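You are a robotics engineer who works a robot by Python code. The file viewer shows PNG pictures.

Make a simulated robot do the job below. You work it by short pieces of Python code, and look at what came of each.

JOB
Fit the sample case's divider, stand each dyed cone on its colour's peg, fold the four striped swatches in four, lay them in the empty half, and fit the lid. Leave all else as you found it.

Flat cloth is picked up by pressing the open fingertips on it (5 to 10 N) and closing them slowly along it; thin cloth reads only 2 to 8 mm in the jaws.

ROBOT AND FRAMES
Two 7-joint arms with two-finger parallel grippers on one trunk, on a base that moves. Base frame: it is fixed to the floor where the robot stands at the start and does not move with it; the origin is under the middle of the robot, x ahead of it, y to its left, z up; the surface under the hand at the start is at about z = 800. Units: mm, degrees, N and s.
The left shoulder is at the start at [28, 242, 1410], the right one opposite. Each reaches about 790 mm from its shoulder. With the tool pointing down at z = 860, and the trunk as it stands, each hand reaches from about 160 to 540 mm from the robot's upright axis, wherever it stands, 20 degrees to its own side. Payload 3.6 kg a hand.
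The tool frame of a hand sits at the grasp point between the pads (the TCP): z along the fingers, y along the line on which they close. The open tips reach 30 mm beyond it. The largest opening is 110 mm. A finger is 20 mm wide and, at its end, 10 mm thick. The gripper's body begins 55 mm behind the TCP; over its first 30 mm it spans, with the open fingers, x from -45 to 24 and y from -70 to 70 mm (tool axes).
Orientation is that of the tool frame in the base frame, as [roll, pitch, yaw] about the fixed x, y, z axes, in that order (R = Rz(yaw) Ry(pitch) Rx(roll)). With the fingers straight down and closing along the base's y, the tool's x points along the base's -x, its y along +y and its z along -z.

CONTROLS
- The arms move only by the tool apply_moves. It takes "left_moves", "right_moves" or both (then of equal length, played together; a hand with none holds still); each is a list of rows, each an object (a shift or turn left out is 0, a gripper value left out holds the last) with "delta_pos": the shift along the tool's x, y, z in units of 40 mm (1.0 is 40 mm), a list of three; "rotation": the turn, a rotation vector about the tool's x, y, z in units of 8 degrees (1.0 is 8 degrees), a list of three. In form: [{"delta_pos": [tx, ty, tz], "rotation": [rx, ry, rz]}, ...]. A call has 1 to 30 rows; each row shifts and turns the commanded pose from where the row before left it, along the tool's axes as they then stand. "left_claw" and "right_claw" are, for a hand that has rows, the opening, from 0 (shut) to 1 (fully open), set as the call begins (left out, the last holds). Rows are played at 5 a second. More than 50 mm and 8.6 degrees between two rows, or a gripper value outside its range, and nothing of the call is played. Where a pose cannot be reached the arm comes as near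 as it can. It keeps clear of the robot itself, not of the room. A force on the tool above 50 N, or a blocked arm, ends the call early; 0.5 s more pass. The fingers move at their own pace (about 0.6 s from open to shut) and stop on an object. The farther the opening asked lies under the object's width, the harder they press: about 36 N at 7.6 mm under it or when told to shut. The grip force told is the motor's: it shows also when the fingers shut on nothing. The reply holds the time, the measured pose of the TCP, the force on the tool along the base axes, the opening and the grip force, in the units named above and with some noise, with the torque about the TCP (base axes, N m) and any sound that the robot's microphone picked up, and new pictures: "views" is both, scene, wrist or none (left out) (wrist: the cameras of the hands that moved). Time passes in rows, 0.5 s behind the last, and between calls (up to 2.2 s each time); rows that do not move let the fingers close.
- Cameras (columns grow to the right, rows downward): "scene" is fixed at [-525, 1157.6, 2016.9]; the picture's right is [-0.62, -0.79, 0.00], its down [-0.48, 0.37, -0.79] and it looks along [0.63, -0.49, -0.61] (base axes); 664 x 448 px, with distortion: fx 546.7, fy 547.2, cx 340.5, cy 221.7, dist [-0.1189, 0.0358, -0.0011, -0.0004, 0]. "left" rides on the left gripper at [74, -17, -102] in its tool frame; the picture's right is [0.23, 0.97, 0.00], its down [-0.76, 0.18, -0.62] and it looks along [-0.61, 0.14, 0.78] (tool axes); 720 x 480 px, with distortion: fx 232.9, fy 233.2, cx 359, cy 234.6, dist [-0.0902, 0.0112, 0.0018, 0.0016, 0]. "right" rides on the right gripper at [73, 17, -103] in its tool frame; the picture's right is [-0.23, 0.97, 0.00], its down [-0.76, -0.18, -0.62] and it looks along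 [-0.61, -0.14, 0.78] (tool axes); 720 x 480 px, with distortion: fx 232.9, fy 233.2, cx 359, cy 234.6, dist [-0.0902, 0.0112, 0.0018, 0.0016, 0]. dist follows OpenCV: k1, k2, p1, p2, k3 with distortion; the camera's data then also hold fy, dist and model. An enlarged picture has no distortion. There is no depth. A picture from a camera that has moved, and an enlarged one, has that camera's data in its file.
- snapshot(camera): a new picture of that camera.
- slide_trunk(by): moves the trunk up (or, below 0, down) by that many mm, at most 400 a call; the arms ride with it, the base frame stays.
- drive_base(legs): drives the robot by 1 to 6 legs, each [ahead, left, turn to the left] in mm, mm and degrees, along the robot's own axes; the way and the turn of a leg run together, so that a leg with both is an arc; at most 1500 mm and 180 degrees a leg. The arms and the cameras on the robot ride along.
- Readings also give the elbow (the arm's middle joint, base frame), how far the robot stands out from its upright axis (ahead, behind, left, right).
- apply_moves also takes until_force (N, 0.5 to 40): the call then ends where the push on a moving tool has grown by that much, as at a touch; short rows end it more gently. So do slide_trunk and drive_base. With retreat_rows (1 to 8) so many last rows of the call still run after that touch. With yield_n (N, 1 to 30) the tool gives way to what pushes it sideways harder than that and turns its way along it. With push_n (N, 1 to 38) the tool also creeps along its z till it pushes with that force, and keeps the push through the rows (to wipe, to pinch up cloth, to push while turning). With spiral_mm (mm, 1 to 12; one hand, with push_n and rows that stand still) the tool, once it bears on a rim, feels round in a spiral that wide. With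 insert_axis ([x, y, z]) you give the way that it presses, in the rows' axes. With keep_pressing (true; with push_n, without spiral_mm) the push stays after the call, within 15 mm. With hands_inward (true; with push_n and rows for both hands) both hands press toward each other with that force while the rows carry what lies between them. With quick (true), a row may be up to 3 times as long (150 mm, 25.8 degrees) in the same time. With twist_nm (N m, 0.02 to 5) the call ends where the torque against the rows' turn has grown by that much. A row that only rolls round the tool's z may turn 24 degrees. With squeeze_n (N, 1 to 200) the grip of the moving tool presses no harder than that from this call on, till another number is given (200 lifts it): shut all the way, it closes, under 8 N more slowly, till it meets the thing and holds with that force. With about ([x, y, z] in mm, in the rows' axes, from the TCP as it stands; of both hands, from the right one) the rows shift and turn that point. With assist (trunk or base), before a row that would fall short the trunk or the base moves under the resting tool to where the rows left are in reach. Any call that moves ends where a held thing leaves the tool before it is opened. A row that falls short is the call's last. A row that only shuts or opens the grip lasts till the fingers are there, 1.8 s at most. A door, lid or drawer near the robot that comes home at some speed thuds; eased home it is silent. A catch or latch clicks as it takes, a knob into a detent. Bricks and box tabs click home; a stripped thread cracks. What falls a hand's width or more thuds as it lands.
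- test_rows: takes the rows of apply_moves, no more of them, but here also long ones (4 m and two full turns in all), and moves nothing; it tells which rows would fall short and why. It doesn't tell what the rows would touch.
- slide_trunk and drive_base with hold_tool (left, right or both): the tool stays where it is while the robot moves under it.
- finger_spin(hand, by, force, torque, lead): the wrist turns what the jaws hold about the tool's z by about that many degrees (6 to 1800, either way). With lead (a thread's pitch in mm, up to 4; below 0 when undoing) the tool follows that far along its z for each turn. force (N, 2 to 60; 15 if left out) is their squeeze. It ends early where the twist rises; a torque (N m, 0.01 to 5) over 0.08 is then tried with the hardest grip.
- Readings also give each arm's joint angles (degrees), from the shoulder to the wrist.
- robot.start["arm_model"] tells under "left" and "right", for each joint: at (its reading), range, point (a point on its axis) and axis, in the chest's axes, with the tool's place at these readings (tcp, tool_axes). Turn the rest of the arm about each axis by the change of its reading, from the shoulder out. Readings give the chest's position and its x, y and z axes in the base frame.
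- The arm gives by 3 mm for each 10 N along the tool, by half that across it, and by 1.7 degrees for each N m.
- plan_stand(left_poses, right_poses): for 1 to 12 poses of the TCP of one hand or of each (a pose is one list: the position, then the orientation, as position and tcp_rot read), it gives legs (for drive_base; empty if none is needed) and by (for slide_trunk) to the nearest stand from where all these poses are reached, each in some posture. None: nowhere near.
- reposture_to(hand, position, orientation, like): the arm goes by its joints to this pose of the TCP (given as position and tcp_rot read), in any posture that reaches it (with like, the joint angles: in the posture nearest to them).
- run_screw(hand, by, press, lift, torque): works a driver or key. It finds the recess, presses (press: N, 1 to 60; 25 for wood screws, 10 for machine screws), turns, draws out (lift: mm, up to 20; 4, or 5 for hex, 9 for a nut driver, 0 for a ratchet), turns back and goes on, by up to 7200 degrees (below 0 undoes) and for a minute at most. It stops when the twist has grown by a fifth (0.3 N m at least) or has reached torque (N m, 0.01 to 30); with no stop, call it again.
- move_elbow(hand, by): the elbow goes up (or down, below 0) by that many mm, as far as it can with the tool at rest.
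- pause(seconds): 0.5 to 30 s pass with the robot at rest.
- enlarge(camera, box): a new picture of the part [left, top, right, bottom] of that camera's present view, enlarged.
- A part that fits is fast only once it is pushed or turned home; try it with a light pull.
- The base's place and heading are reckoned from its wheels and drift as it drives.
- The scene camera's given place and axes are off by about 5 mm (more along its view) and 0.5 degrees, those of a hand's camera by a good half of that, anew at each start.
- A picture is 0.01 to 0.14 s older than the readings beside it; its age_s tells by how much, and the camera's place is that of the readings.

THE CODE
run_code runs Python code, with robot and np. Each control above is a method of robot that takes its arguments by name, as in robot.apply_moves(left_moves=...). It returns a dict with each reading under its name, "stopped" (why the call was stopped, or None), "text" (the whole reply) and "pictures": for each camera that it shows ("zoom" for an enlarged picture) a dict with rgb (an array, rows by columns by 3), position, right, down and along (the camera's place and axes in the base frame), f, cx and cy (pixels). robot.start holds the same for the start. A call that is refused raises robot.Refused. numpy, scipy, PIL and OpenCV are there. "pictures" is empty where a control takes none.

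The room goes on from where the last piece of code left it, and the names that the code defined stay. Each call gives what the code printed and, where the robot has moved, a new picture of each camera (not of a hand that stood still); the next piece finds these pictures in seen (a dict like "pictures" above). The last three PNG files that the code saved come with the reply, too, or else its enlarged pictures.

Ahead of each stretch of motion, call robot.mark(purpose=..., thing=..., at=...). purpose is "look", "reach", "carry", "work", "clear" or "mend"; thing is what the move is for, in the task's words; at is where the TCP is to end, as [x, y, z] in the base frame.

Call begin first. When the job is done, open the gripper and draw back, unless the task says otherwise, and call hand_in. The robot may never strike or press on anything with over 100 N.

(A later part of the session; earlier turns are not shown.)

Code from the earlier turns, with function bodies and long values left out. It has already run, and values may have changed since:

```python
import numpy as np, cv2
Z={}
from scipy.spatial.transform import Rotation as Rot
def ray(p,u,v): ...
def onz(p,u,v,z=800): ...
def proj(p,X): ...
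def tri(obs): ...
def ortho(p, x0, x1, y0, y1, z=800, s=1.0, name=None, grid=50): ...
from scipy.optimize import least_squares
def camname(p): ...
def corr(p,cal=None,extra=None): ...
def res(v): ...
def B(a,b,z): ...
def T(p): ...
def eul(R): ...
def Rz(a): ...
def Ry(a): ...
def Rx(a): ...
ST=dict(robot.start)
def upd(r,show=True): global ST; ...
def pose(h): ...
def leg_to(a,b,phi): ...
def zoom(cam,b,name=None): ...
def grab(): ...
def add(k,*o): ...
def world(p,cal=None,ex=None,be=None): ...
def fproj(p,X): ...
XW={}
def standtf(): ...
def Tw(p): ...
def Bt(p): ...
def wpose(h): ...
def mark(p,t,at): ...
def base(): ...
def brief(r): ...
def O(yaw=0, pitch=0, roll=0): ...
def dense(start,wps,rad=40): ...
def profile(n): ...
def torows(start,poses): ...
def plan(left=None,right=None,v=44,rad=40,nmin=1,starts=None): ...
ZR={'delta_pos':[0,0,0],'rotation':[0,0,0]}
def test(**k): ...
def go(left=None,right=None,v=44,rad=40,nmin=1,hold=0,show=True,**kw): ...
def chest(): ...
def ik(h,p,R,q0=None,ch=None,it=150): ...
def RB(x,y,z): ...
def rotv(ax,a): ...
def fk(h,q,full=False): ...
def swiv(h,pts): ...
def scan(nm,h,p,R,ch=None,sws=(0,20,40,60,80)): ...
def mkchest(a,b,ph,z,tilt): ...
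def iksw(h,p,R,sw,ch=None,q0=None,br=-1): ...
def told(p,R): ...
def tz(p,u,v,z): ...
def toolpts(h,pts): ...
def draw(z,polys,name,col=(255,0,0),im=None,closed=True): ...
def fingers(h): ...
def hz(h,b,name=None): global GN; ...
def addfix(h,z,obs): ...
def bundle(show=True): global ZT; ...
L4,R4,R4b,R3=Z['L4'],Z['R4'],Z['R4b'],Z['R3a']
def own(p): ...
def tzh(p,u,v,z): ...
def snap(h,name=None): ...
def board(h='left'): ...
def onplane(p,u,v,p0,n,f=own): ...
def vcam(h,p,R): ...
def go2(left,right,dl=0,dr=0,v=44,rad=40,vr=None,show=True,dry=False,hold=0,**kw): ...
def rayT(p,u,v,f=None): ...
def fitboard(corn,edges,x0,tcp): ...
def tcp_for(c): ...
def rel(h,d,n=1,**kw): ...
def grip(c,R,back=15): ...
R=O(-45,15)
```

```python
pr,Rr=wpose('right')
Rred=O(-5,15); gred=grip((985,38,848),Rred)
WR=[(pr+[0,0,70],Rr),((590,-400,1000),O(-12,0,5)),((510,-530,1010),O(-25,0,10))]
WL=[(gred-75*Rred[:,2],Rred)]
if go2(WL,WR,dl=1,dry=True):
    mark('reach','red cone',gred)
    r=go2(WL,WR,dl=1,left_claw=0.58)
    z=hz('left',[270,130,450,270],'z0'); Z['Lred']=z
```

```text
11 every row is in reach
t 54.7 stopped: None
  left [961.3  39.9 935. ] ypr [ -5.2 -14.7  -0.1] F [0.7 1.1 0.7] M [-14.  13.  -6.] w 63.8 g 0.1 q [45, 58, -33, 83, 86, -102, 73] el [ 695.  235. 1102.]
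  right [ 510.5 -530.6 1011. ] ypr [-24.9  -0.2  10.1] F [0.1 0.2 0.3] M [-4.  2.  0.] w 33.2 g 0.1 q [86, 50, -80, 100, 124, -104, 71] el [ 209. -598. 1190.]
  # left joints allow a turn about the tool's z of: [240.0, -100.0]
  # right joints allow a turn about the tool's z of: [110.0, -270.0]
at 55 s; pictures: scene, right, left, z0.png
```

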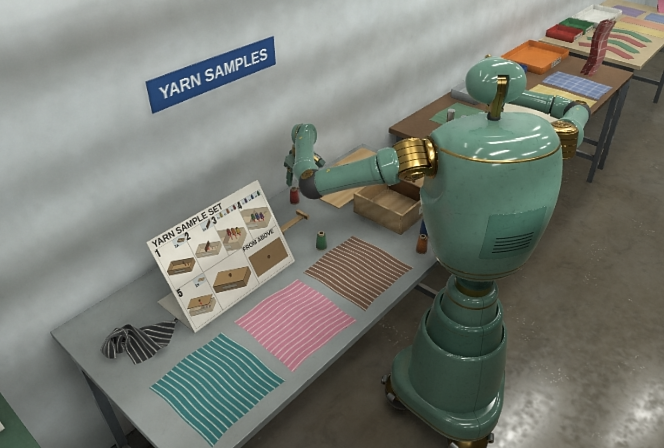

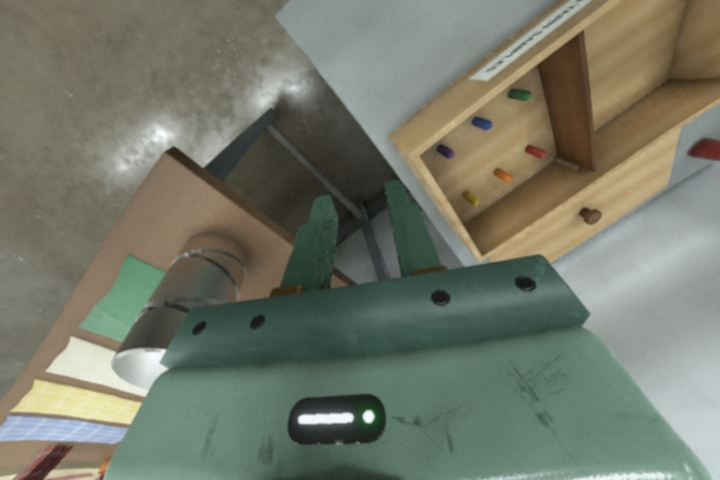

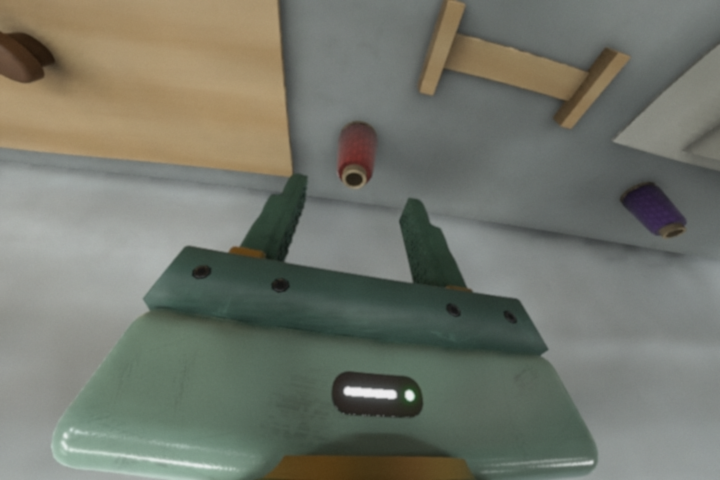

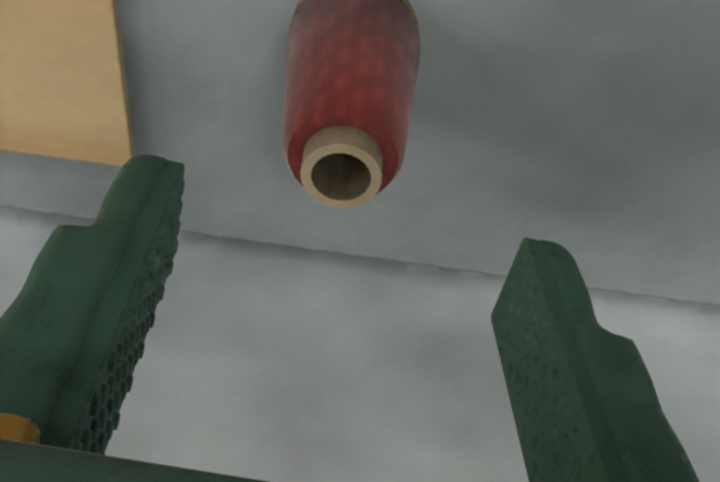

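```python
z=Z['Lred']; c=tzh(z,341,176,865); print(c,np.linalg.norm(tzh(z,312,176,865)-tzh(z,370,176,865)),np.linalg.norm(tzh(z,300,176,865)-tzh(z,382,176,865)),np.linalg.norm(tzh(z,284,140,856)-tzh(z,405,150,856)))
Z['Lpur0']=hz('left',[590,60,720,260],'z0')
Z['Llid']=hz('left',[0,0,320,200],'z1')
Z['R10']=hz('right',[380,20,640,270],'z2')
gred=grip((c[0],c[1],846),Rred)
mark('reach','red cone',gred)
r=go(left=[(gred-25*Rred[:,2],Rred),(gred,Rred)],v=28,show=False)
r=upd(robot.apply_moves(left_moves=[ZR]*4,left_claw=0.0,squeeze_n=20,views='wrist'))
```

```text
[986.2  35.  865. ] 14.11504397832418 19.955887624795807 29.979364575471006
t 57.9 stopped: None
  left [983.4  35.4 860.3] ypr [ -4.8 -15.2  -0.1] F [1.1 0.5 2. ] M [-13.  10.  -6.] w 33.6 g 17.8 q [44, 50, -35, 68, 75, -89, 62] el [ 694.  201. 1072.]
  right [ 510.8 -530.5 1010.6] ypr [-24.9  -0.1  10. ] F [0.1 0.2 0.3] M [-4.  1.  0.] w 33.2 g 0.0 q [86, 50, -81, 100, 124, -104, 71] el [ 209. -598. 1190.]
  # left joints allow a turn about the tool's z of: [230.0, -110.0]
at 58 s; pictures: scene, left, z0.png, z1.png, z2.png
```

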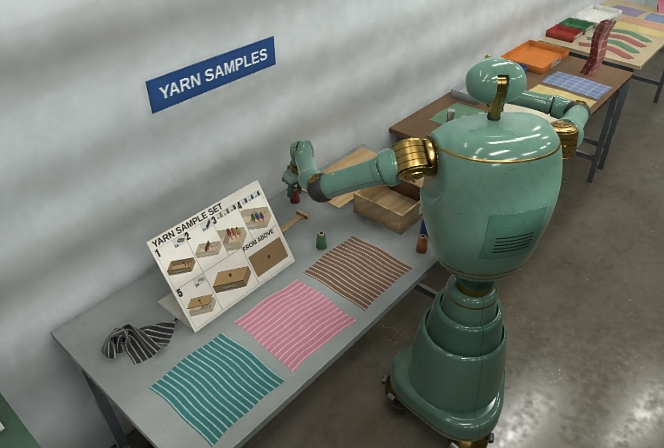

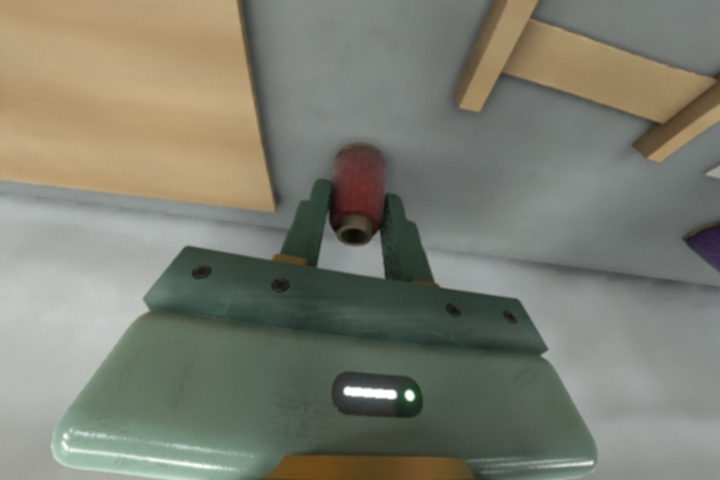

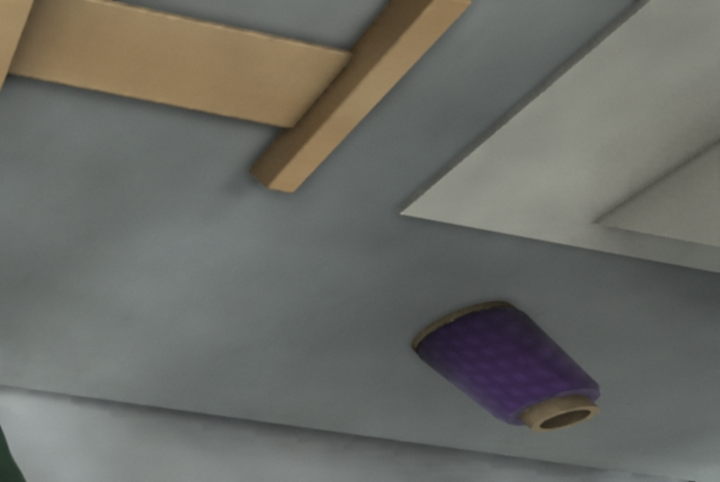

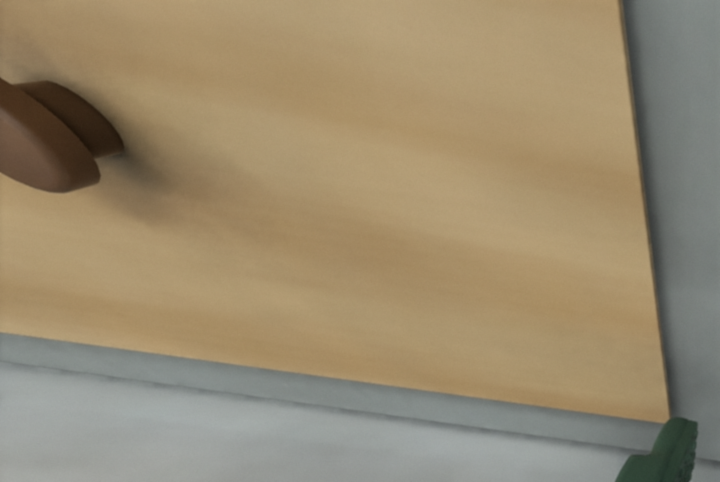

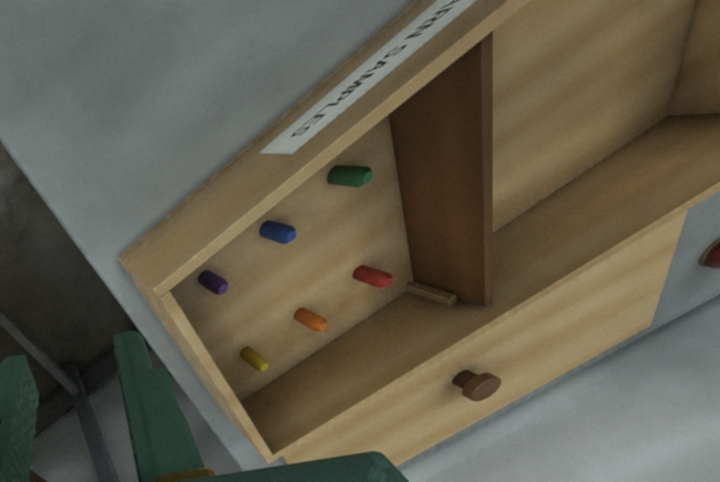

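```python
HELD={}
def hold_cone(h,cb):
    p,R=wpose(h); HELD[h]=(R.T@(np.array(cb,float)-p),R.T@np.array([0,0,1.]))
def cone_pose(h,cb,R): return (np.array(cb,float)-R@HELD[h][0],R)
PEG={k:T(XW[k+' peg']) for k in['red','orange','yellow','green','blue','purple']}
hold_cone('left',(986.5,35,800))
p0,R0=wpose('left'); R1=Rz(-40)@R0
tg=cone_pose('left',(*PEG['red'][:2],890),R1)
W=[(p0+[-5,0,60],R0),(p0+[-70,-70,115],Rz(-8)@R0),(tg[0]+[25,35,22],Rz(4)@R1),tg]
if 'fall short' not in test(left=W):
    mark('carry','red cone',cone_pose('left',(*PEG['red'][:2],809),R1)[0])
    r=go(left=W,rad=50,hold=1)
    Z['La']=hz('left',[290,90,440,260],'z0'); Z['Ra']=hz('right',[470,110,650,230],'z1')
```

```text
14 rows: every row is in reach
t 61.3 stopped: None
  left [ 712.2 -311.1  948.7] ypr [-45.  -15.1   0.1] F [-0.2  0.5 -0.7] M [-8. -3.  0.] w 33.6 g 17.8 q [59, 15, -57, 93, 84, -124, 91] el [ 681.    3. 1054.]
  right [ 510.9 -530.5 1010.7] ypr [-24.8  -0.1  10. ] F [0.  0.2 0.3] M [-4.  1.  0.] w 33.2 g 0.0 q [84, 50, -79, 100, 124, -105, 71] el [ 209. -598. 1187.]
  # left joints allow a turn about the tool's z of: [260.0, -80.0]
at 61 s; pictures: scene, left, z0.png, z1.png
```

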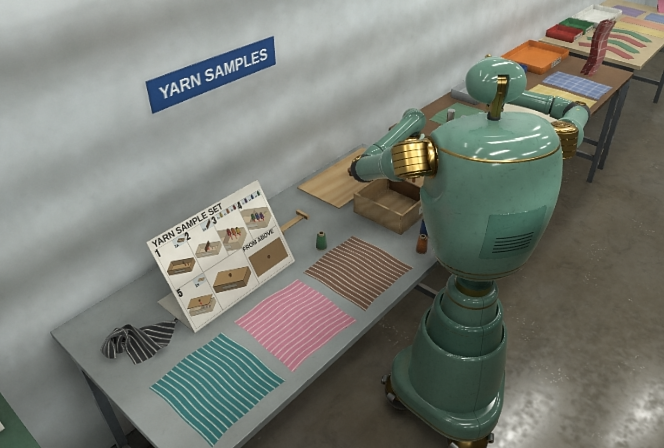

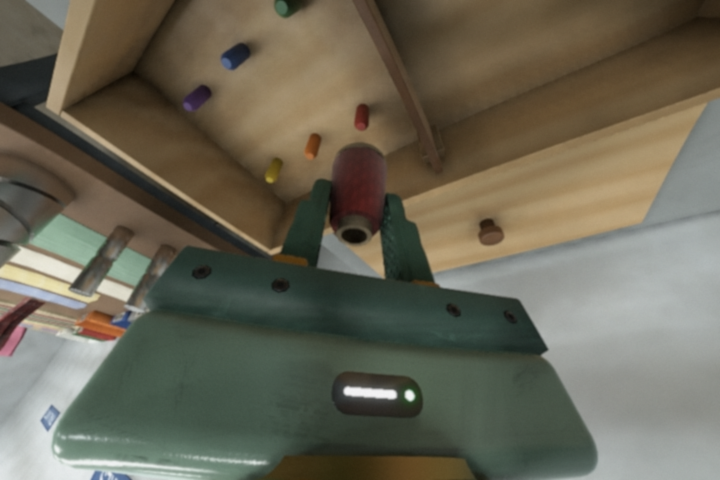

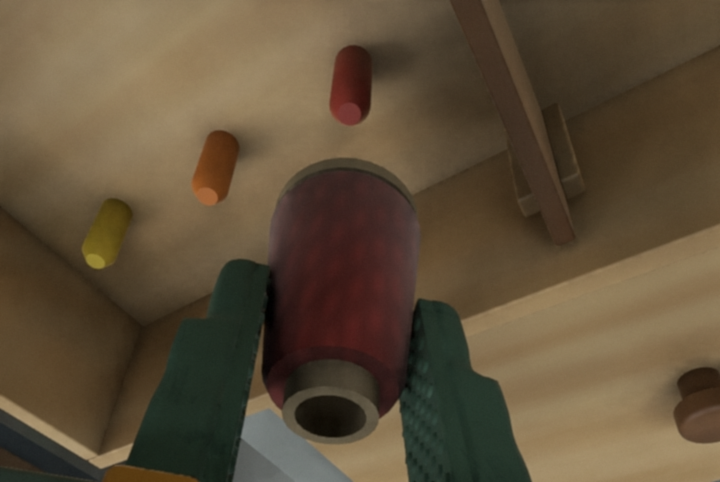

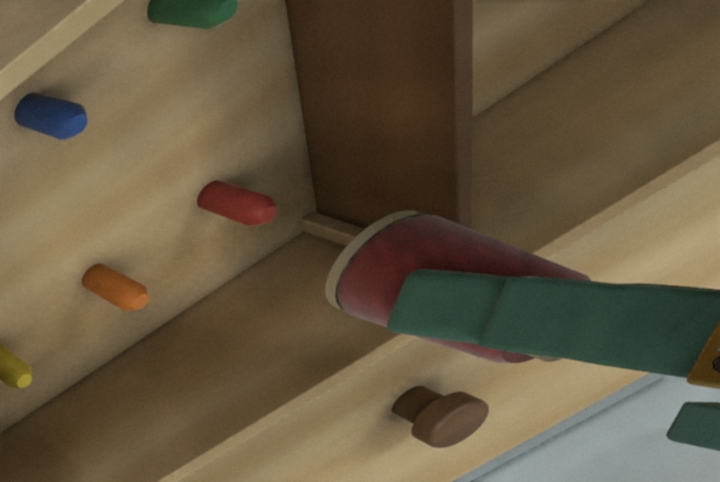

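```python
def fitcam(z,obs,zw=1.5):
    # translation (and a small turn) of this picture's camera from known points; returns a corrected copy
    w0=own(z)
    def mk(x):
        q=dict(w0); R=Rot.from_rotvec(np.radians(x[3:])).as_matrix(); q['position']=w0['position']+x[:3]
        for k in('right','down','along'): q[k]=R@w0[k]
        return q
    def res(x):
        q=mk(x); return np.r_[np.concatenate([(fproj(q,B(*X))-uv)/2. for X,uv in obs]),x[:3]/[5,5,zw*1.5],x[3:]/.3]
    s=least_squares(res,np.zeros(6)); print('  cam shift',T(s.x[:3]),s.x[3:],'res',np.round(s.fun[:-6]*2,1))
    return mk(s.x),T(s.x[:3])
def circ(views,c0,r0=19.5,zs=2.):
    rs=[(lambda od:(T(od[0]),T(od[1])))(ray(q,u,v)) for q,pts in views for u,v in pts]
    def res(x): return [(np.linalg.norm((o+d*(x[2]-o[2])/d[2]-x[:3])[:2])-x[3])/.3 for o,d in rs]+[(x[3]-r0)/.7,(x[2]-c0[2])/zs]
    s=least_squares(res,list(c0)+[r0]); print('  circle',s.x,np.round(s.fun,1)); return s.x
ql,sl=fitcam(Z['La'],[(PEG['red'],(347,113)),(PEG['orange'],(206,196)),(PEG['yellow'],(95,260))])
qr,sr=fitcam(Z['Ra'],[(PEG['red'],(270,212)),(PEG['orange'],(142,301)),(PEG['blue'],(80,123)),(PEG['yellow'],(24,380))])
p,R=wpose('left'); cb=p+R@HELD['left'][0]; print(cb,cb+sl,PEG['red'])
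c=circ([(ql,[(281,194),(305,168),(340,158),(385,170),(413,199)]),(qr,[(416,211),(385,218),(350,243),(331,272),(327,295)])],cb+sl)
print('top',T(onz(ql,330,414,c[2]+65)))
```

```text
cam shift [4.3 2.7 1.2] [-0.  -0.1 -0. ] res [ 0.8  0.7 -0.1 -1.4 -0.6  1.1]
  cam shift [ 2.  -2.9 -0.1] [ 0.  -0.1 -0.1] res [ 0.6  1.7 -0.1 -1.5 -0.7 -0.   0.2 -0. ]
[ 714.4 -313.1  888.4] [ 718.7 -310.5  889.6] [ 715.7 -312.9  839.8]
  circle [ 720.5 -313.5  887.7   18.8] [-0.5 -0.   0.  -0.9  0.1  0.7 -0.5  1.2 -0.4 -0.2 -1.  -0.9]
top [ 718.7 -312.4  952.7]
at 61 s; pictures: none, as the robot has not moved
```

```python
def place(h,c,peg,floor=809,F=6,pre=846):
    p,R=wpose(h); d=np.array([peg[0]-c[0],peg[1]-c[1],0])
    p1=p+d+[0,0,pre-c[2]]; p2=p+d+[0,0,floor-3-c[2]]
    r=go(**{h:[(p1+[0,0,14],R),(p1,R)]},v=18,rad=8,show=False)
    r=rel(h,p2-p1,7,until_force=F,views='wrist')
    print('foot z',c[2]+wpose(h)[0][2]-p[2])
    return r
r=place('left',[720.2,-313.2,887.7],PEG['red'])
Z['Ra']=hz('right',[470,110,650,230],'z1')
```

```text
t 64.3 stopped: None
  left [ 708.  -310.3  867.9] ypr [-45.  -15.3   0.1] F [ 0.8 -0.9  1.9] M [-11.  -4.   2.] w 33.6 g 17.5 q [52, 15, -59, 87, 69, -108, 80] el [ 659.   13. 1023.]
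  right [ 510.9 -530.6 1010.7] ypr [-24.8  -0.1  10. ] F [-0.2  0.   0.4] M [-2. -2.  0.] w 33.2 g 0.1 q [84, 50, -79, 100, 124, -105, 71] el [ 209. -598. 1187.]
  # left joints allow a turn about the tool's z of: [260.0, -120.0]
foot z 806.9
at 64 s; pictures: scene, left, z1.png
```

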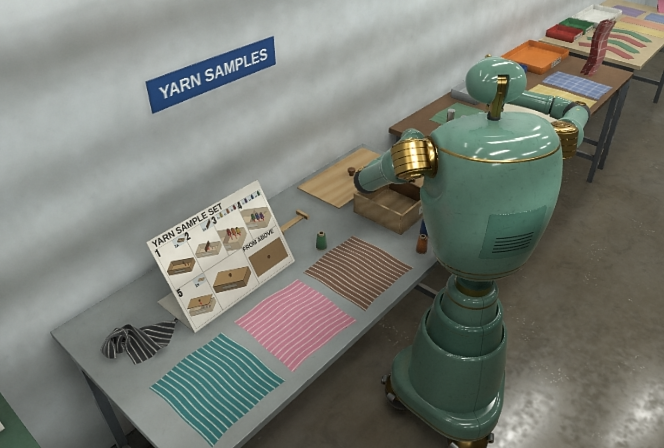

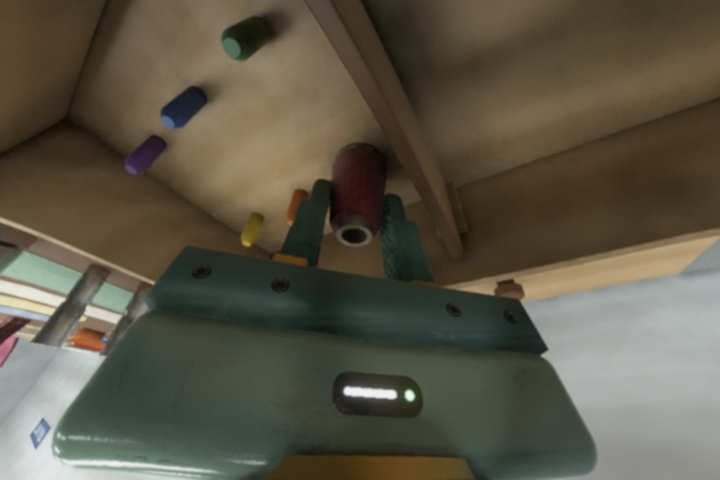

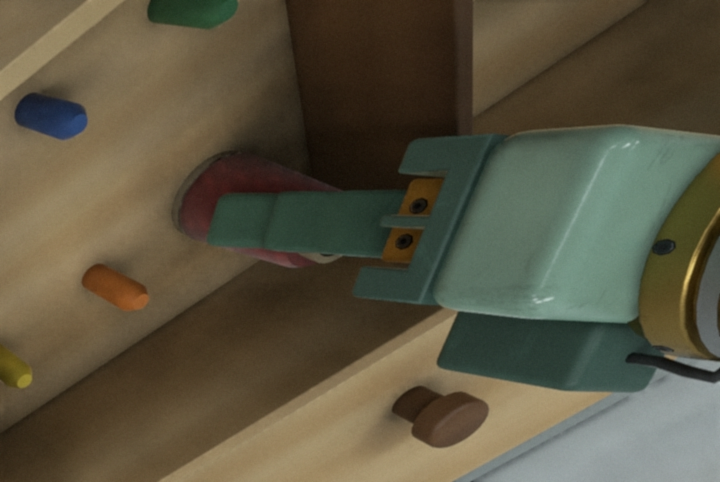

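```python
r=rel('left',[0,0,-3],2,until_force=8,show=False); print(r['left_ft_force'],wpose('left')[0])
mark('clear','red cone',wpose('left')[0]+[0,0,80])
r=upd(robot.apply_moves(left_moves=[ZR]*2,left_claw=0.45),False)
lp=Z['Lpur0']; print('purple',tzh(lp,562,417,865),'strut',tzh(lp,596,221,803),'corner',tzh(lp,401,213,803), T(tri([(own(lp),562,417),(world(R4b),322,172),(world(R3),262,191)])[0]))
p0,R0=wpose('left')
Rp=O(80,50); gp=grip((975,382,852),Rp)
W=[(p0+[0,0,85],R0),((880,60,985),O(35,22)),(gp-115*Rp[:,2],Rp)]
if 'fall short' not in test(left=W):
    mark('reach','purple cone',gp)
    r=go(left=W,rad=60)
    Z['Lp']=hz('left',[240,60,480,260],'z0')
```

```text
[-0.8, 1.5, 8.7] [ 707.9 -310.2  867.9]
purple [981.8 378.3 865. ] strut [923.3 365.7 803. ] corner [933.8 283.2 803. ] [988.3 402.5 856.3]
21 rows: every row is in reach
t 71.1 stopped: None
  left [957.7 284.5 931.8] ypr [ 79.4 -50.1   0.6] F [2.8 2.1 2.8] M [-38.  27.  23.] w 49.6 g 0.2 q [45, 68, -50, 71, 73, -122, 158] el [ 685.  272. 1130.]
  right [ 510.8 -530.3 1010.5] ypr [-24.9  -0.1  10. ] F [-0.1  0.2  0.2] M [-4. -0.  0.] w 33.2 g 0.1 q [84, 50, -79, 100, 124, -105, 71] el [ 209. -598. 1187.]
  # left joints allow a turn about the tool's z of: [330.0, -10.0]
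at 71 s; pictures: scene, left, z0.png
```

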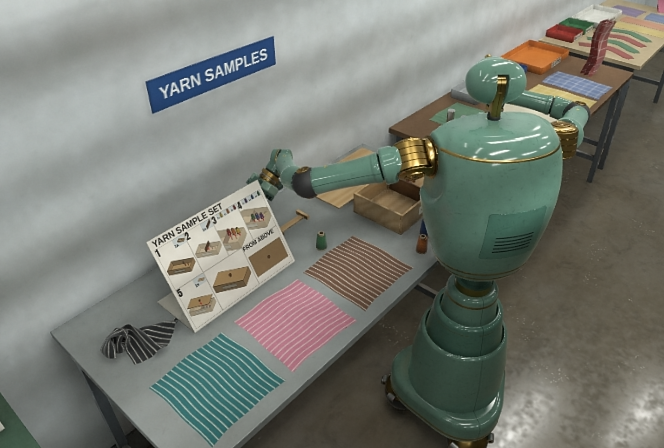

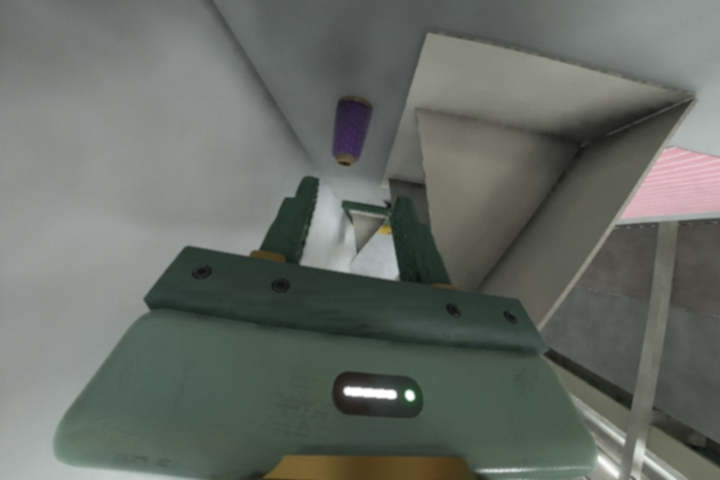

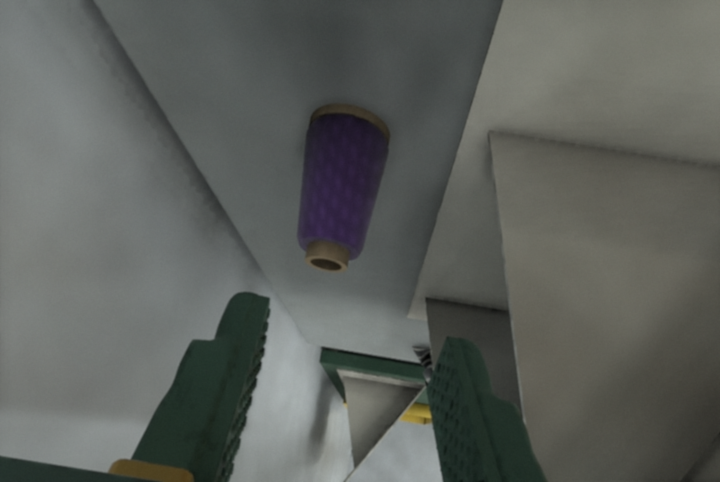

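```python
lp=Z['Lp']; full=snap('left')
top=tzh(lp,327,264,865); print('top',top)
c=circ([(own(lp),[(310,119),(320,108),(338,104),(365,111),(389,133)])],[top[0],top[1],803],r0=19,zs=1)
print('strut foot',tzh(lp,489,131,803),'plate corner',tzh(full,428,33,803),'card foot',tzh(full,696,97,805),tzh(full,583,145,803))
sb=tzh(lp,489,131,803)[1]
print('strut edge',[onplane(lp,u,v,np.array([0,sb,0.]),np.array([0,1.,0])) for u,v in[(507,280),(525,430)]])
print('card edge',[onplane(full,u,v,np.array([0,287,0.]),np.array([0,1.,0])) for u,v in[(696,99),(620,220),(540,330)]])
def segd(p1,p2,q1,q2):
    t=np.linspace(0,1,60)[:,None]; A=p1+(p2-p1)*t; Bq=q1+(q2-q1)*t
    return np.linalg.norm(A[:,None]-Bq[None],axis=2).min()
E0=np.array([738,287,806.]);E1=np.array([888,287,1065.])
gp=grip((top[0],top[1],850),Rp)
print('now swivel',swiv('left',fk('left',ST['left_joint angles'],True)[2]))
for sw in(-20,0,20,40,60,75):
    x,e,mg,pts=iksw('left',gp,Rp,sw); x0,e0,mg0,pts0=iksw('left',*wpose('left'),sw)
    print(sw,x.round(),round(e),'el',pts[3].round(),'wr',pts[5].round(),'edge dist',round(segd(pts[3],pts[5],E0,E1)),round(segd(pts[4],pts[5],E0,E1)),'el now',pts0[3].round())
```

```text
top [985.6 378.  865. ]
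  circle [986.7 382.7 802.8  18.2] [-0.7  0.1  1.2 -1.1  0.1 -1.1 -0.2]
strut foot [927.4 366.4 803. ] plate corner [937.  285.6 803. ] card foot [752.  284.6 805. ] [751.7 369.6 803. ]
strut edge [array([910.3, 366.4, 863.4]), array([893.4, 366.4, 922.6])]
card edge [array([748.1, 287. , 803.9]), array([800.1, 287. , 898. ]), array([844.6, 287. , 971.5])]
now swivel 83.11417680890975
-20 [ 45.  30.  50.  38. -40. -77.  97.] 0 el [ 686.  141. 1037.] wr [958. 223. 982.] edge dist 91 94 el now [ 655.   79. 1001.]
0 [ 40.  34.  34.  38. -20. -84. 104.] 0 el [ 680.  165. 1035.] wr [958. 223. 982.] edge dist 84 84 el now [649. 130. 996.]
20 [ 37.  40.  17.  38.  -1. -89. 112.] 0 el [ 677.  189. 1041.] wr [958. 223. 982.] edge dist 76 72 el now [ 650.  180. 1008.]
40 [ 36.  46.  -2.  38.  17. -92. 119.] 0 el [ 678.  210. 1054.] wr [958. 223. 982.] edge dist 69 62 el now [ 656.  224. 1035.]
60 [ 38.  53. -22.  38.  34. -92. 126.] 0 el [ 683.  225. 1073.] wr [958. 223. 982.] edge dist 63 53 el now [ 668.  255. 1075.]
75 [ 42.  57. -40.  38.  47. -90. 131.] 0 el [ 689.  232. 1089.] wr [958. 223. 982.] edge dist 60 50 el now [ 679.  268. 1110.]
at 71 s; pictures: none, as the robot has not moved
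```

```python
mark('reach','purple cone',gp)
r=upd(robot.move_elbow(hand='left',by=-125))
print('swivel',swiv('left',fk('left',ST['left_joint angles'],True)[2]))
Z['Lp2']=hz('left',[240,60,480,260],'z0')
```

```text
t 73.0 stopped: None
  left [956.6 284.4 932.6] ypr [ 79.8 -50.2  -0. ] F [3.1 1.9 2.6] M [-35.  29.  25.] w 49.6 g 0.1 q [29, 35, 17, 71, 16, -124, 122] el [ 648.  181. 1007.]
  right [ 510.6 -529.9 1010.9] ypr [-24.8  -0.2  10. ] F [-0.2  0.2  0.5] M [-6. -2. -1.] w 33.2 g 0.0 q [85, 50, -79, 100, 124, -105, 71] el [ 209. -598. 1187.]
swivel 20.054595679212234
at 73 s; pictures: scene, z0.png
```

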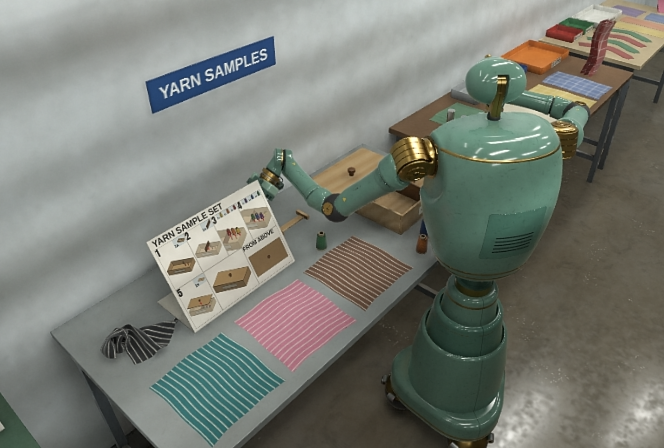

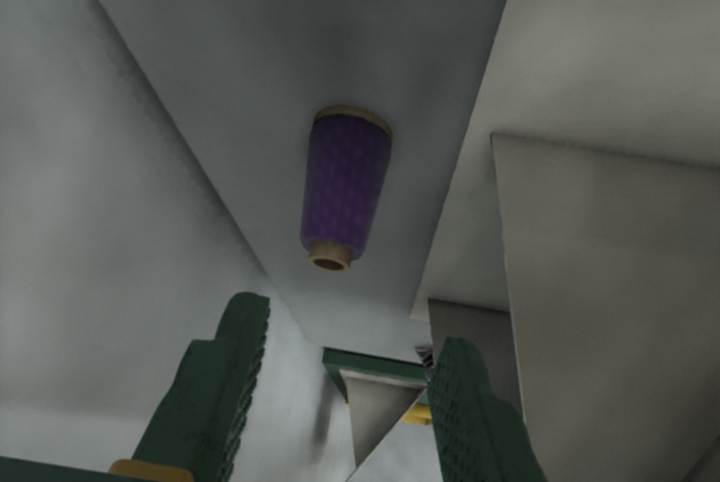

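```python
top=tzh(Z['Lp2'],330,264,864); print(top)
gp=grip((top[0]+.3,top[1]+2,850),Rp,18)
r=go(left=[(gp-45*Rp[:,2],Rp)],v=22,left_claw=0.48)
pts=fk('left',ST['left_joint angles'],True)[2]; c_,C_=chest(); print('swivel',swiv('left',pts)); pts=c_+pts@C_.T; print(segd(pts[4],pts[5],E0,E1))
Z['Lp3']=hz('left',[240,60,480,260],'z0')
```

```text
[984.7 382.8 864. ]
t 74.4 stopped: None
  left [977.6 337.5 890.7] ypr [ 80.3 -50.2   0. ] F [3.  1.9 2.6] M [-34.  28.  24.] w 52.6 g 0.1 q [32, 42, 11, 53, 14, -105, 119] el [ 663.  203. 1032.]
  right [ 510.7 -530.1 1010.6] ypr [-24.9  -0.1  10. ] F [-0.2  0.3  0.2] M [-6. -4.  0.] w 33.2 g 0.0 q [85, 50, -79, 100, 124, -105, 71] el [ 209. -598. 1187.]
  # left joints allow a turn about the tool's z of: [310.0, -80.0]
swivel 28.53019853991065
85.00352834303338
at 74 s; pictures: scene, left, z0.png
```

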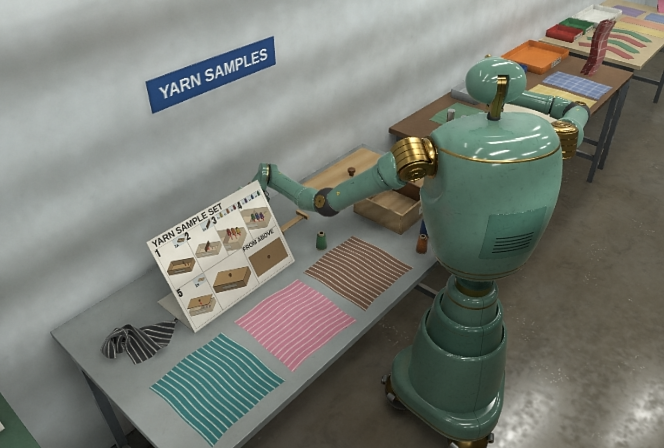

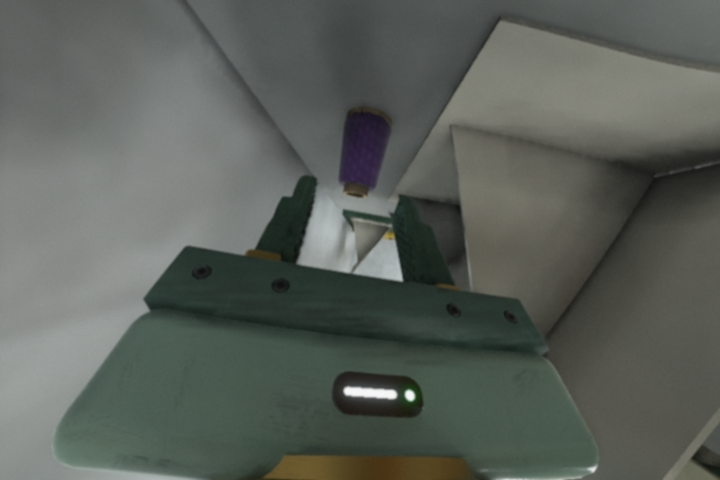

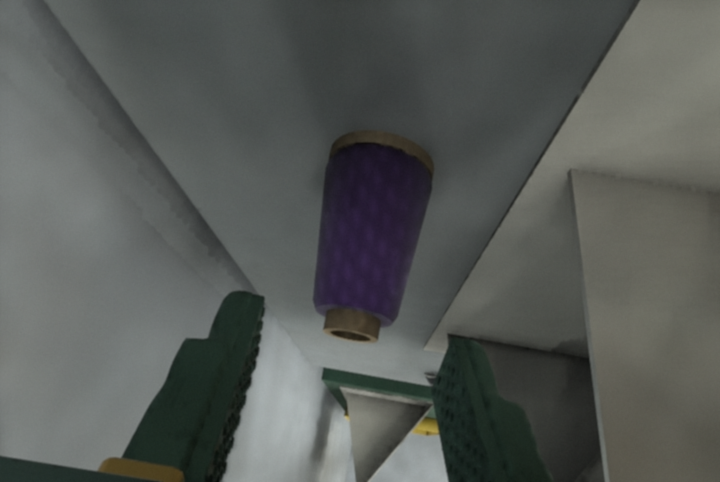

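```python
lp=Z['Lp3']; top=tzh(lp,351,335,864); print(top,np.linalg.norm(tzh(lp,323,331,864)-tzh(lp,378,339,864)))
c=circ([(own(lp),[(331,148),(345,134),(370,130),(405,140),(433,162)])],[top[0],top[1],801],r0=18.8,zs=1)
cx=(top[:2]+c[:2])/2; print(cx)
gp=grip((cx[0],cx[1],849.5),Rp,18)
r=go(left=[(gp,Rp)],v=15,until_force=5,show=False)
print(r['stopped'])
if not r['stopped']:
    r=upd(robot.apply_moves(left_moves=[ZR]*4,left_claw=0.0,squeeze_n=30,views='wrist'))
    Z['Lp4']=hz('left',[240,60,480,260],'z0')
```

```text
[986.2 376.8 864. ] 18.48233277812484
  circle [987.1 386.5 801.   18.4] [-1.1  0.8  1.4 -2.2  0.8 -0.5 -0. ]
[986.7 381.6]
None
t 78.1 stopped: None
  left [983.5 367.7 860.6] ypr [ 79.9 -49.9   0.2] F [0.6 0.8 1.5] M [3. 0. 1.] w 31.0 g 28.6 q [36, 44, 5, 38, 11, -91, 116] el [ 677.  203. 1049.]
  right [ 510.6 -530.1 1010.6] ypr [-24.8  -0.1  10. ] F [-0.3  0.3  0.2] M [-5. -4. -1.] w 33.2 g 0.1 q [85, 50, -79, 100, 124, -105, 71] el [ 209. -598. 1187.]
  # left joints allow a turn about the tool's z of: [300.0, -70.0]
at 78 s; pictures: scene, left, z0.png
```

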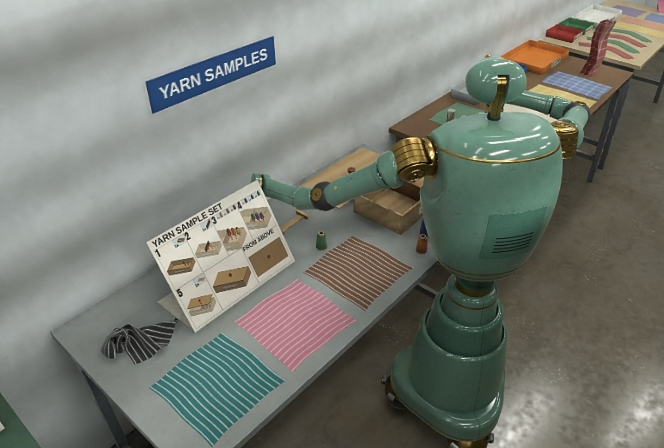

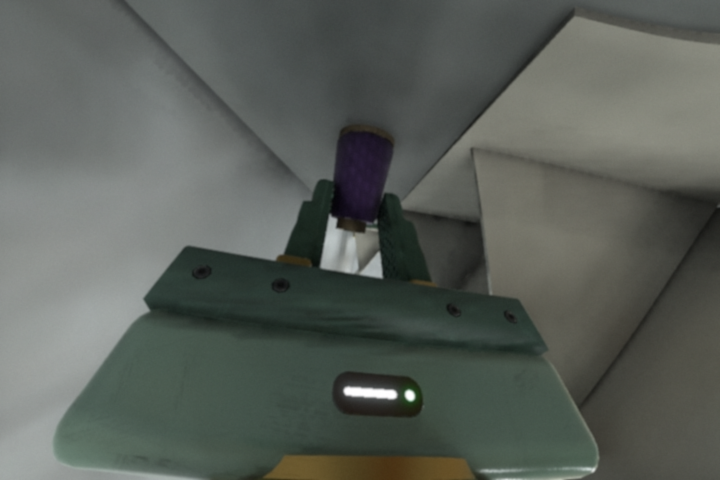

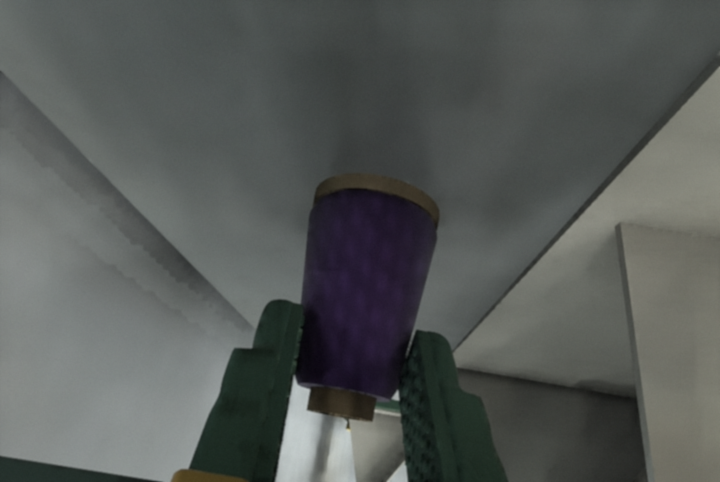

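```python
lp=Z['Lp4']
c=circ([(own(lp),[(316,190),(330,178),(355,174),(400,181),(438,207)])],[987,384,800.5],r0=18.8,zs=1)
p,R=wpose('left')
o,d=rayT(lp,341,413,own); print('top ray at b',[ (o+d*(b-o[1])/d[1]) for b in(380,384,388)])
hold_cone('left',c[:3]); print(HELD)
for hd in(-20,-35,-45):
    R1=Rz(hd-80)@R
    scan(f'hd {hd}','left',*cone_pose('left',(*PEG['purple'][:2],815),R1),sws=(10,30,50,70))
    pp,_=cone_pose('left',(*PEG['purple'][:2],815),R1)
    print('  cam',pp+R1@[84,-17,-112],'body corners',[(pp+R1@[24,y,-55]).round() for y in(-70,0,70)])
```

```text
circle [989.8 386.9 800.3  18.4] [-0.3  0.3 -0.1  0.  -0.1 -0.6 -0.2]
top ray at b [array([989.3, 380. , 860.9]), array([989.6, 384. , 860.7]), array([989.8, 388. , 860.5])]
{'left': (array([33.2, -3. , 54.2]), array([-0.8,  0. , -0.6]))}
hd -20 left [ 602. -420.  875.]
   sw 10 [29, -22, -50, 69, -12, -98, 99] err 0 margin 1 el [462. -82. 976.]
   sw 30 [39, -16, -64, 69, 7, -107, 113] err 0 margin 7 el [511. -85. 987.]
   sw 50 [49, -13, -78, 69, 26, -113, 127] err 0 margin 10 el [ 554.  -96. 1013.]
   sw 70 [60, -12, -92, 69, 43, -113, 139] err 0 margin 11 el [ 584. -112. 1050.]
  cam [ 465.1 -388.6  883.2] body corners [array([ 524., -466.,  892.]), array([ 548., -401.,  892.]), array([ 572., -335.,  893.])]
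hd -35 left [ 605. -416.  875.]
   sw 10 [25, -15, -49, 81, -10, -87, 79] err 0 margin 8 el [470. -47. 954.]
   sw 30 [35, -8, -63, 81, 6, -95, 94] err 0 margin 15 el [529. -48. 967.]
   sw 50 [47, -4, -77, 81, 21, -100, 109] err 0 margin 19 el [579. -59. 998.]
   sw 70 [60, -3, -92, 81, 35, -102, 123] err 0 margin 20 el [ 616.  -78. 1041.]
  cam [ 481.1 -349.9  883.2] body corners [array([ 518., -440.,  892.]), array([ 558., -383.,  892.]), array([ 598., -326.,  893.])]
hd -45 left [ 608. -414.  875.]
   sw 10 [23, -12, -47, 86, -5, -80, 64] err 0 margin 11 el [477. -28. 945.]
   sw 30 [34, -4, -61, 86, 7, -87, 81] err 0 margin 19 el [539. -26. 959.]
   sw 50 [46, 1, -75, 86, 19, -91, 97] err 0 margin 24 el [593. -35. 991.]
   sw 70 [59, 2, -91, 86, 30, -92, 112] err 0 margin 25 el [ 633.  -55. 1037.]
  cam [ 497.1 -326.9  883.2] body corners [array([ 518., -423.,  892.]), array([ 567., -373.,  892.]), array([ 617., -323.,  893.])]
at 78 s; pictures: none, as the robot has not moved
```

```python
p0,R0=wpose('left'); R1=Rz(-38-80)@R0
tg=cone_pose('left',(PEG['purple'][0]-4,PEG['purple'][1],893),R1)
W=[(p0+[-3,-12,22],R0),(p0+[-22,-110,85],R0),((900,60,975),Rz(-35)@R0),((700,-300,975),Rz(-100)@R0),tg]
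if 'fall short' not in test(left=W):
    mark('carry','purple cone',cone_pose('left',(*PEG['purple'][:2],815),R1)[0])
    r=go(left=W,rad=70,hold=1)
    Z['La']=hz('left',[270,30,450,260],'z0'); Z['Ra']=hz('right',[380,60,580,220],'z1')
```

```text
23 rows: every row is in reach
t 83.1 stopped: None
  left [ 598.4 -413.4  955.9] ypr [-38.7 -50.    0.5] F [-2.7 -0.4 -3.7] M [-30. -47.  20.] w 31.0 g 28.7 q [41, -7, -63, 94, 20, -111, 95] el [554. -58. 984.]
  right [ 510.6 -530.4 1010.5] ypr [-24.8  -0.1  10. ] F [-0.5 -0.2  0.2] M [ 1. -5.  0.] w 33.2 g 0.0 q [84, 50, -79, 100, 124, -105, 71] el [ 209. -598. 1187.]
  # left joints allow a turn about the tool's z of: [330.0, -30.0]
at 83 s; pictures: scene, left, z0.png, z1.png
```

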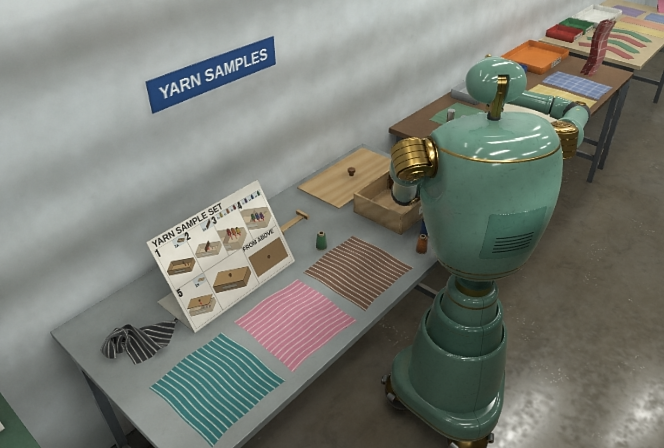

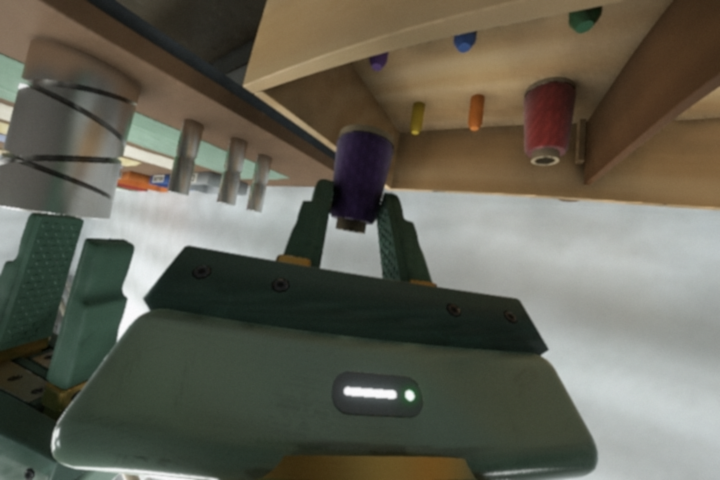

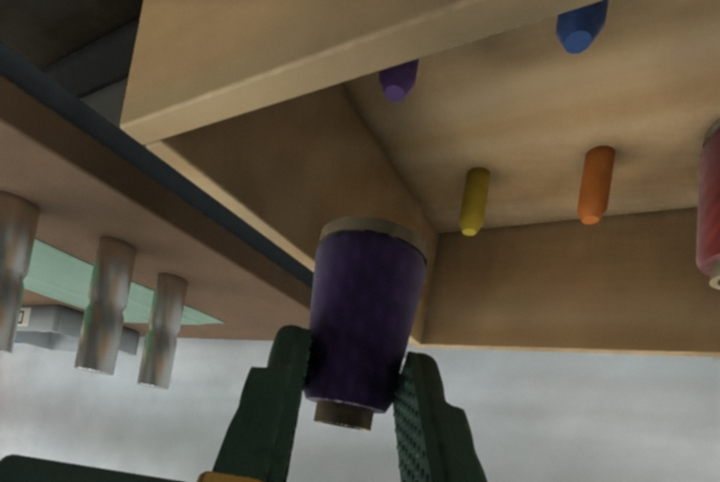

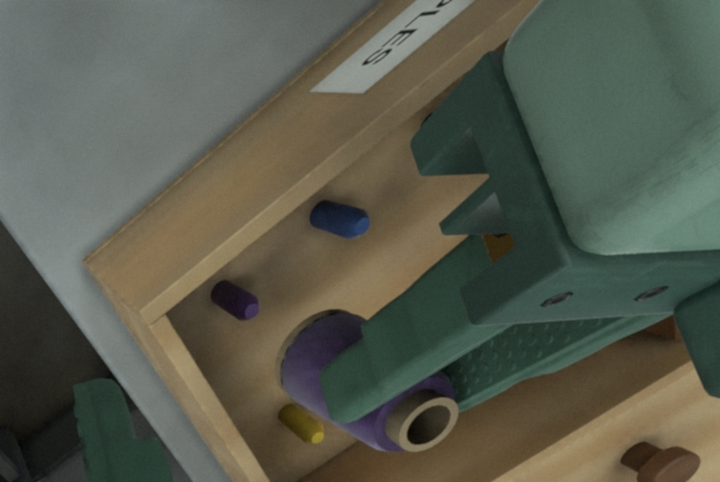

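```python
ql,sl=fitcam(Z['La'],[(PEG['purple'],(394,93)),(PEG['blue'],(577,42)),(PEG['orange'],(590,220)),(PEG['yellow'],(469,232))])
qr,sr=fitcam(Z['Ra'],[(PEG['purple'],(251,309)),(PEG['blue'],(363,222)),(PEG['yellow'],(317,437))])
p,R=wpose('left'); cb=p+R@HELD['left'][0]; print(cb,cb+sl,PEG['purple'])
c=circ([(ql,[(321,232),(333,219),(355,215),(395,222),(427,250)]),(qr,[(345,310),(318,315),(294,335),(280,362),(284,390)])],cb+sl,r0=18.8)
X,e=tri([(qr,429,423),(ql,342,424)]); print('top',T(X),e)
```

```text
cam shift [2.8 2.7 0.8] [ 0.1 -0.1  0.1] res [ 0.1 -0.6 -0.4  0.3  0.7  0.2 -0.1  0.4]
  cam shift [ 3.5 -2.3 -0.7] [-0.  -0.  -0.1] res [ 0.1 -0.7 -0.2  1.3  0.2 -0.7]
[ 612.6 -428.   895.6] [ 615.4 -425.4  896.4] [ 620.2 -429.7  839.3]
  circle [ 624.7 -429.1  892.2   18.4] [ 4.3  4.2  3.   0.3 -1.2  1.5 -2.5 -6.1 -5.   1.3 -0.6 -2.1]
top [ 623.1 -429.3  956.6] [0.0, 0.0]
at 83 s; pictures: none, as the robot has not moved
```

```python
c=circ([(ql,[(321,232),(333,219),(355,215),(395,222),(427,250)]),(qr,[(345,310),(318,315),(294,335),(280,362),(284,390)])],[624,-429,891],r0=18.8,zs=20)
p,R=wpose('left')
print('body corner height over foot',(p+sl+R@[24,0,-55])[2]-c[2])
cc=np.array([(c[0]*2+623.1)/3,(c[1]*2-429.3)/3,c[2]])
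d=np.array([PEG['purple'][0]-cc[0],PEG['purple'][1]-cc[1],0]); print(d)
zend=891.5-((p+sl+R@[24,0,-55])[2]-c[2]); print('foot end',zend)
p1=p+d+[0,0,846-c[2]]
r=go(left=[(p1+[0,0,14],R),(p1,R)],v=18,rad=8,show=False)
r=rel('left',[0,0,max(zend,807)-846],6,until_force=4,views='wrist')
print('foot z',c[2]+wpose('left')[0][2]-p[2])
Z['Ra']=hz('right',[380,60,580,220],'z1')
```

```text
circle [ 624.7 -429.1  892.2   18.4] [ 4.4  4.2  3.   0.2 -1.2  1.6 -2.5 -6.1 -5.   1.3 -0.6  0.1]
body corner height over foot 81.4611839967589
[-4.  -0.6  0. ]
foot end 810.0388160032411
t 86.7 stopped: stopped in row 6 (left hand): the force on the tool changed by as much as was asked; the commanded pose now lies on the row's line, as far along as the tool got
  left [ 595.  -414.2  885.9] ypr [-38.6 -50.    0.5] F [ 0.3  0.2 -0.1] M [-1.  0.  0.] w 31.0 g 29.1 q [40, -5, -69, 85, 14, -99, 98] el [554. -46. 977.]
  right [ 510.6 -530.2 1010.6] ypr [-24.8  -0.1  10. ] F [-0.4  0.2  0.4] M [-4. -5.  0.] w 33.2 g 0.0 q [84, 50, -79, 100, 124, -105, 71] el [ 209. -598. 1187.]
  # left joints allow a turn about the tool's z of: [330.0, -50.0]
  # stopped in row 6 (left hand): the force on the tool changed by as much as was asked; the commanded pose now lies on the row's line, as far along as the tool got
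foot z 822.1570291214587
at 87 s; pictures: scene, left, z1.png
```

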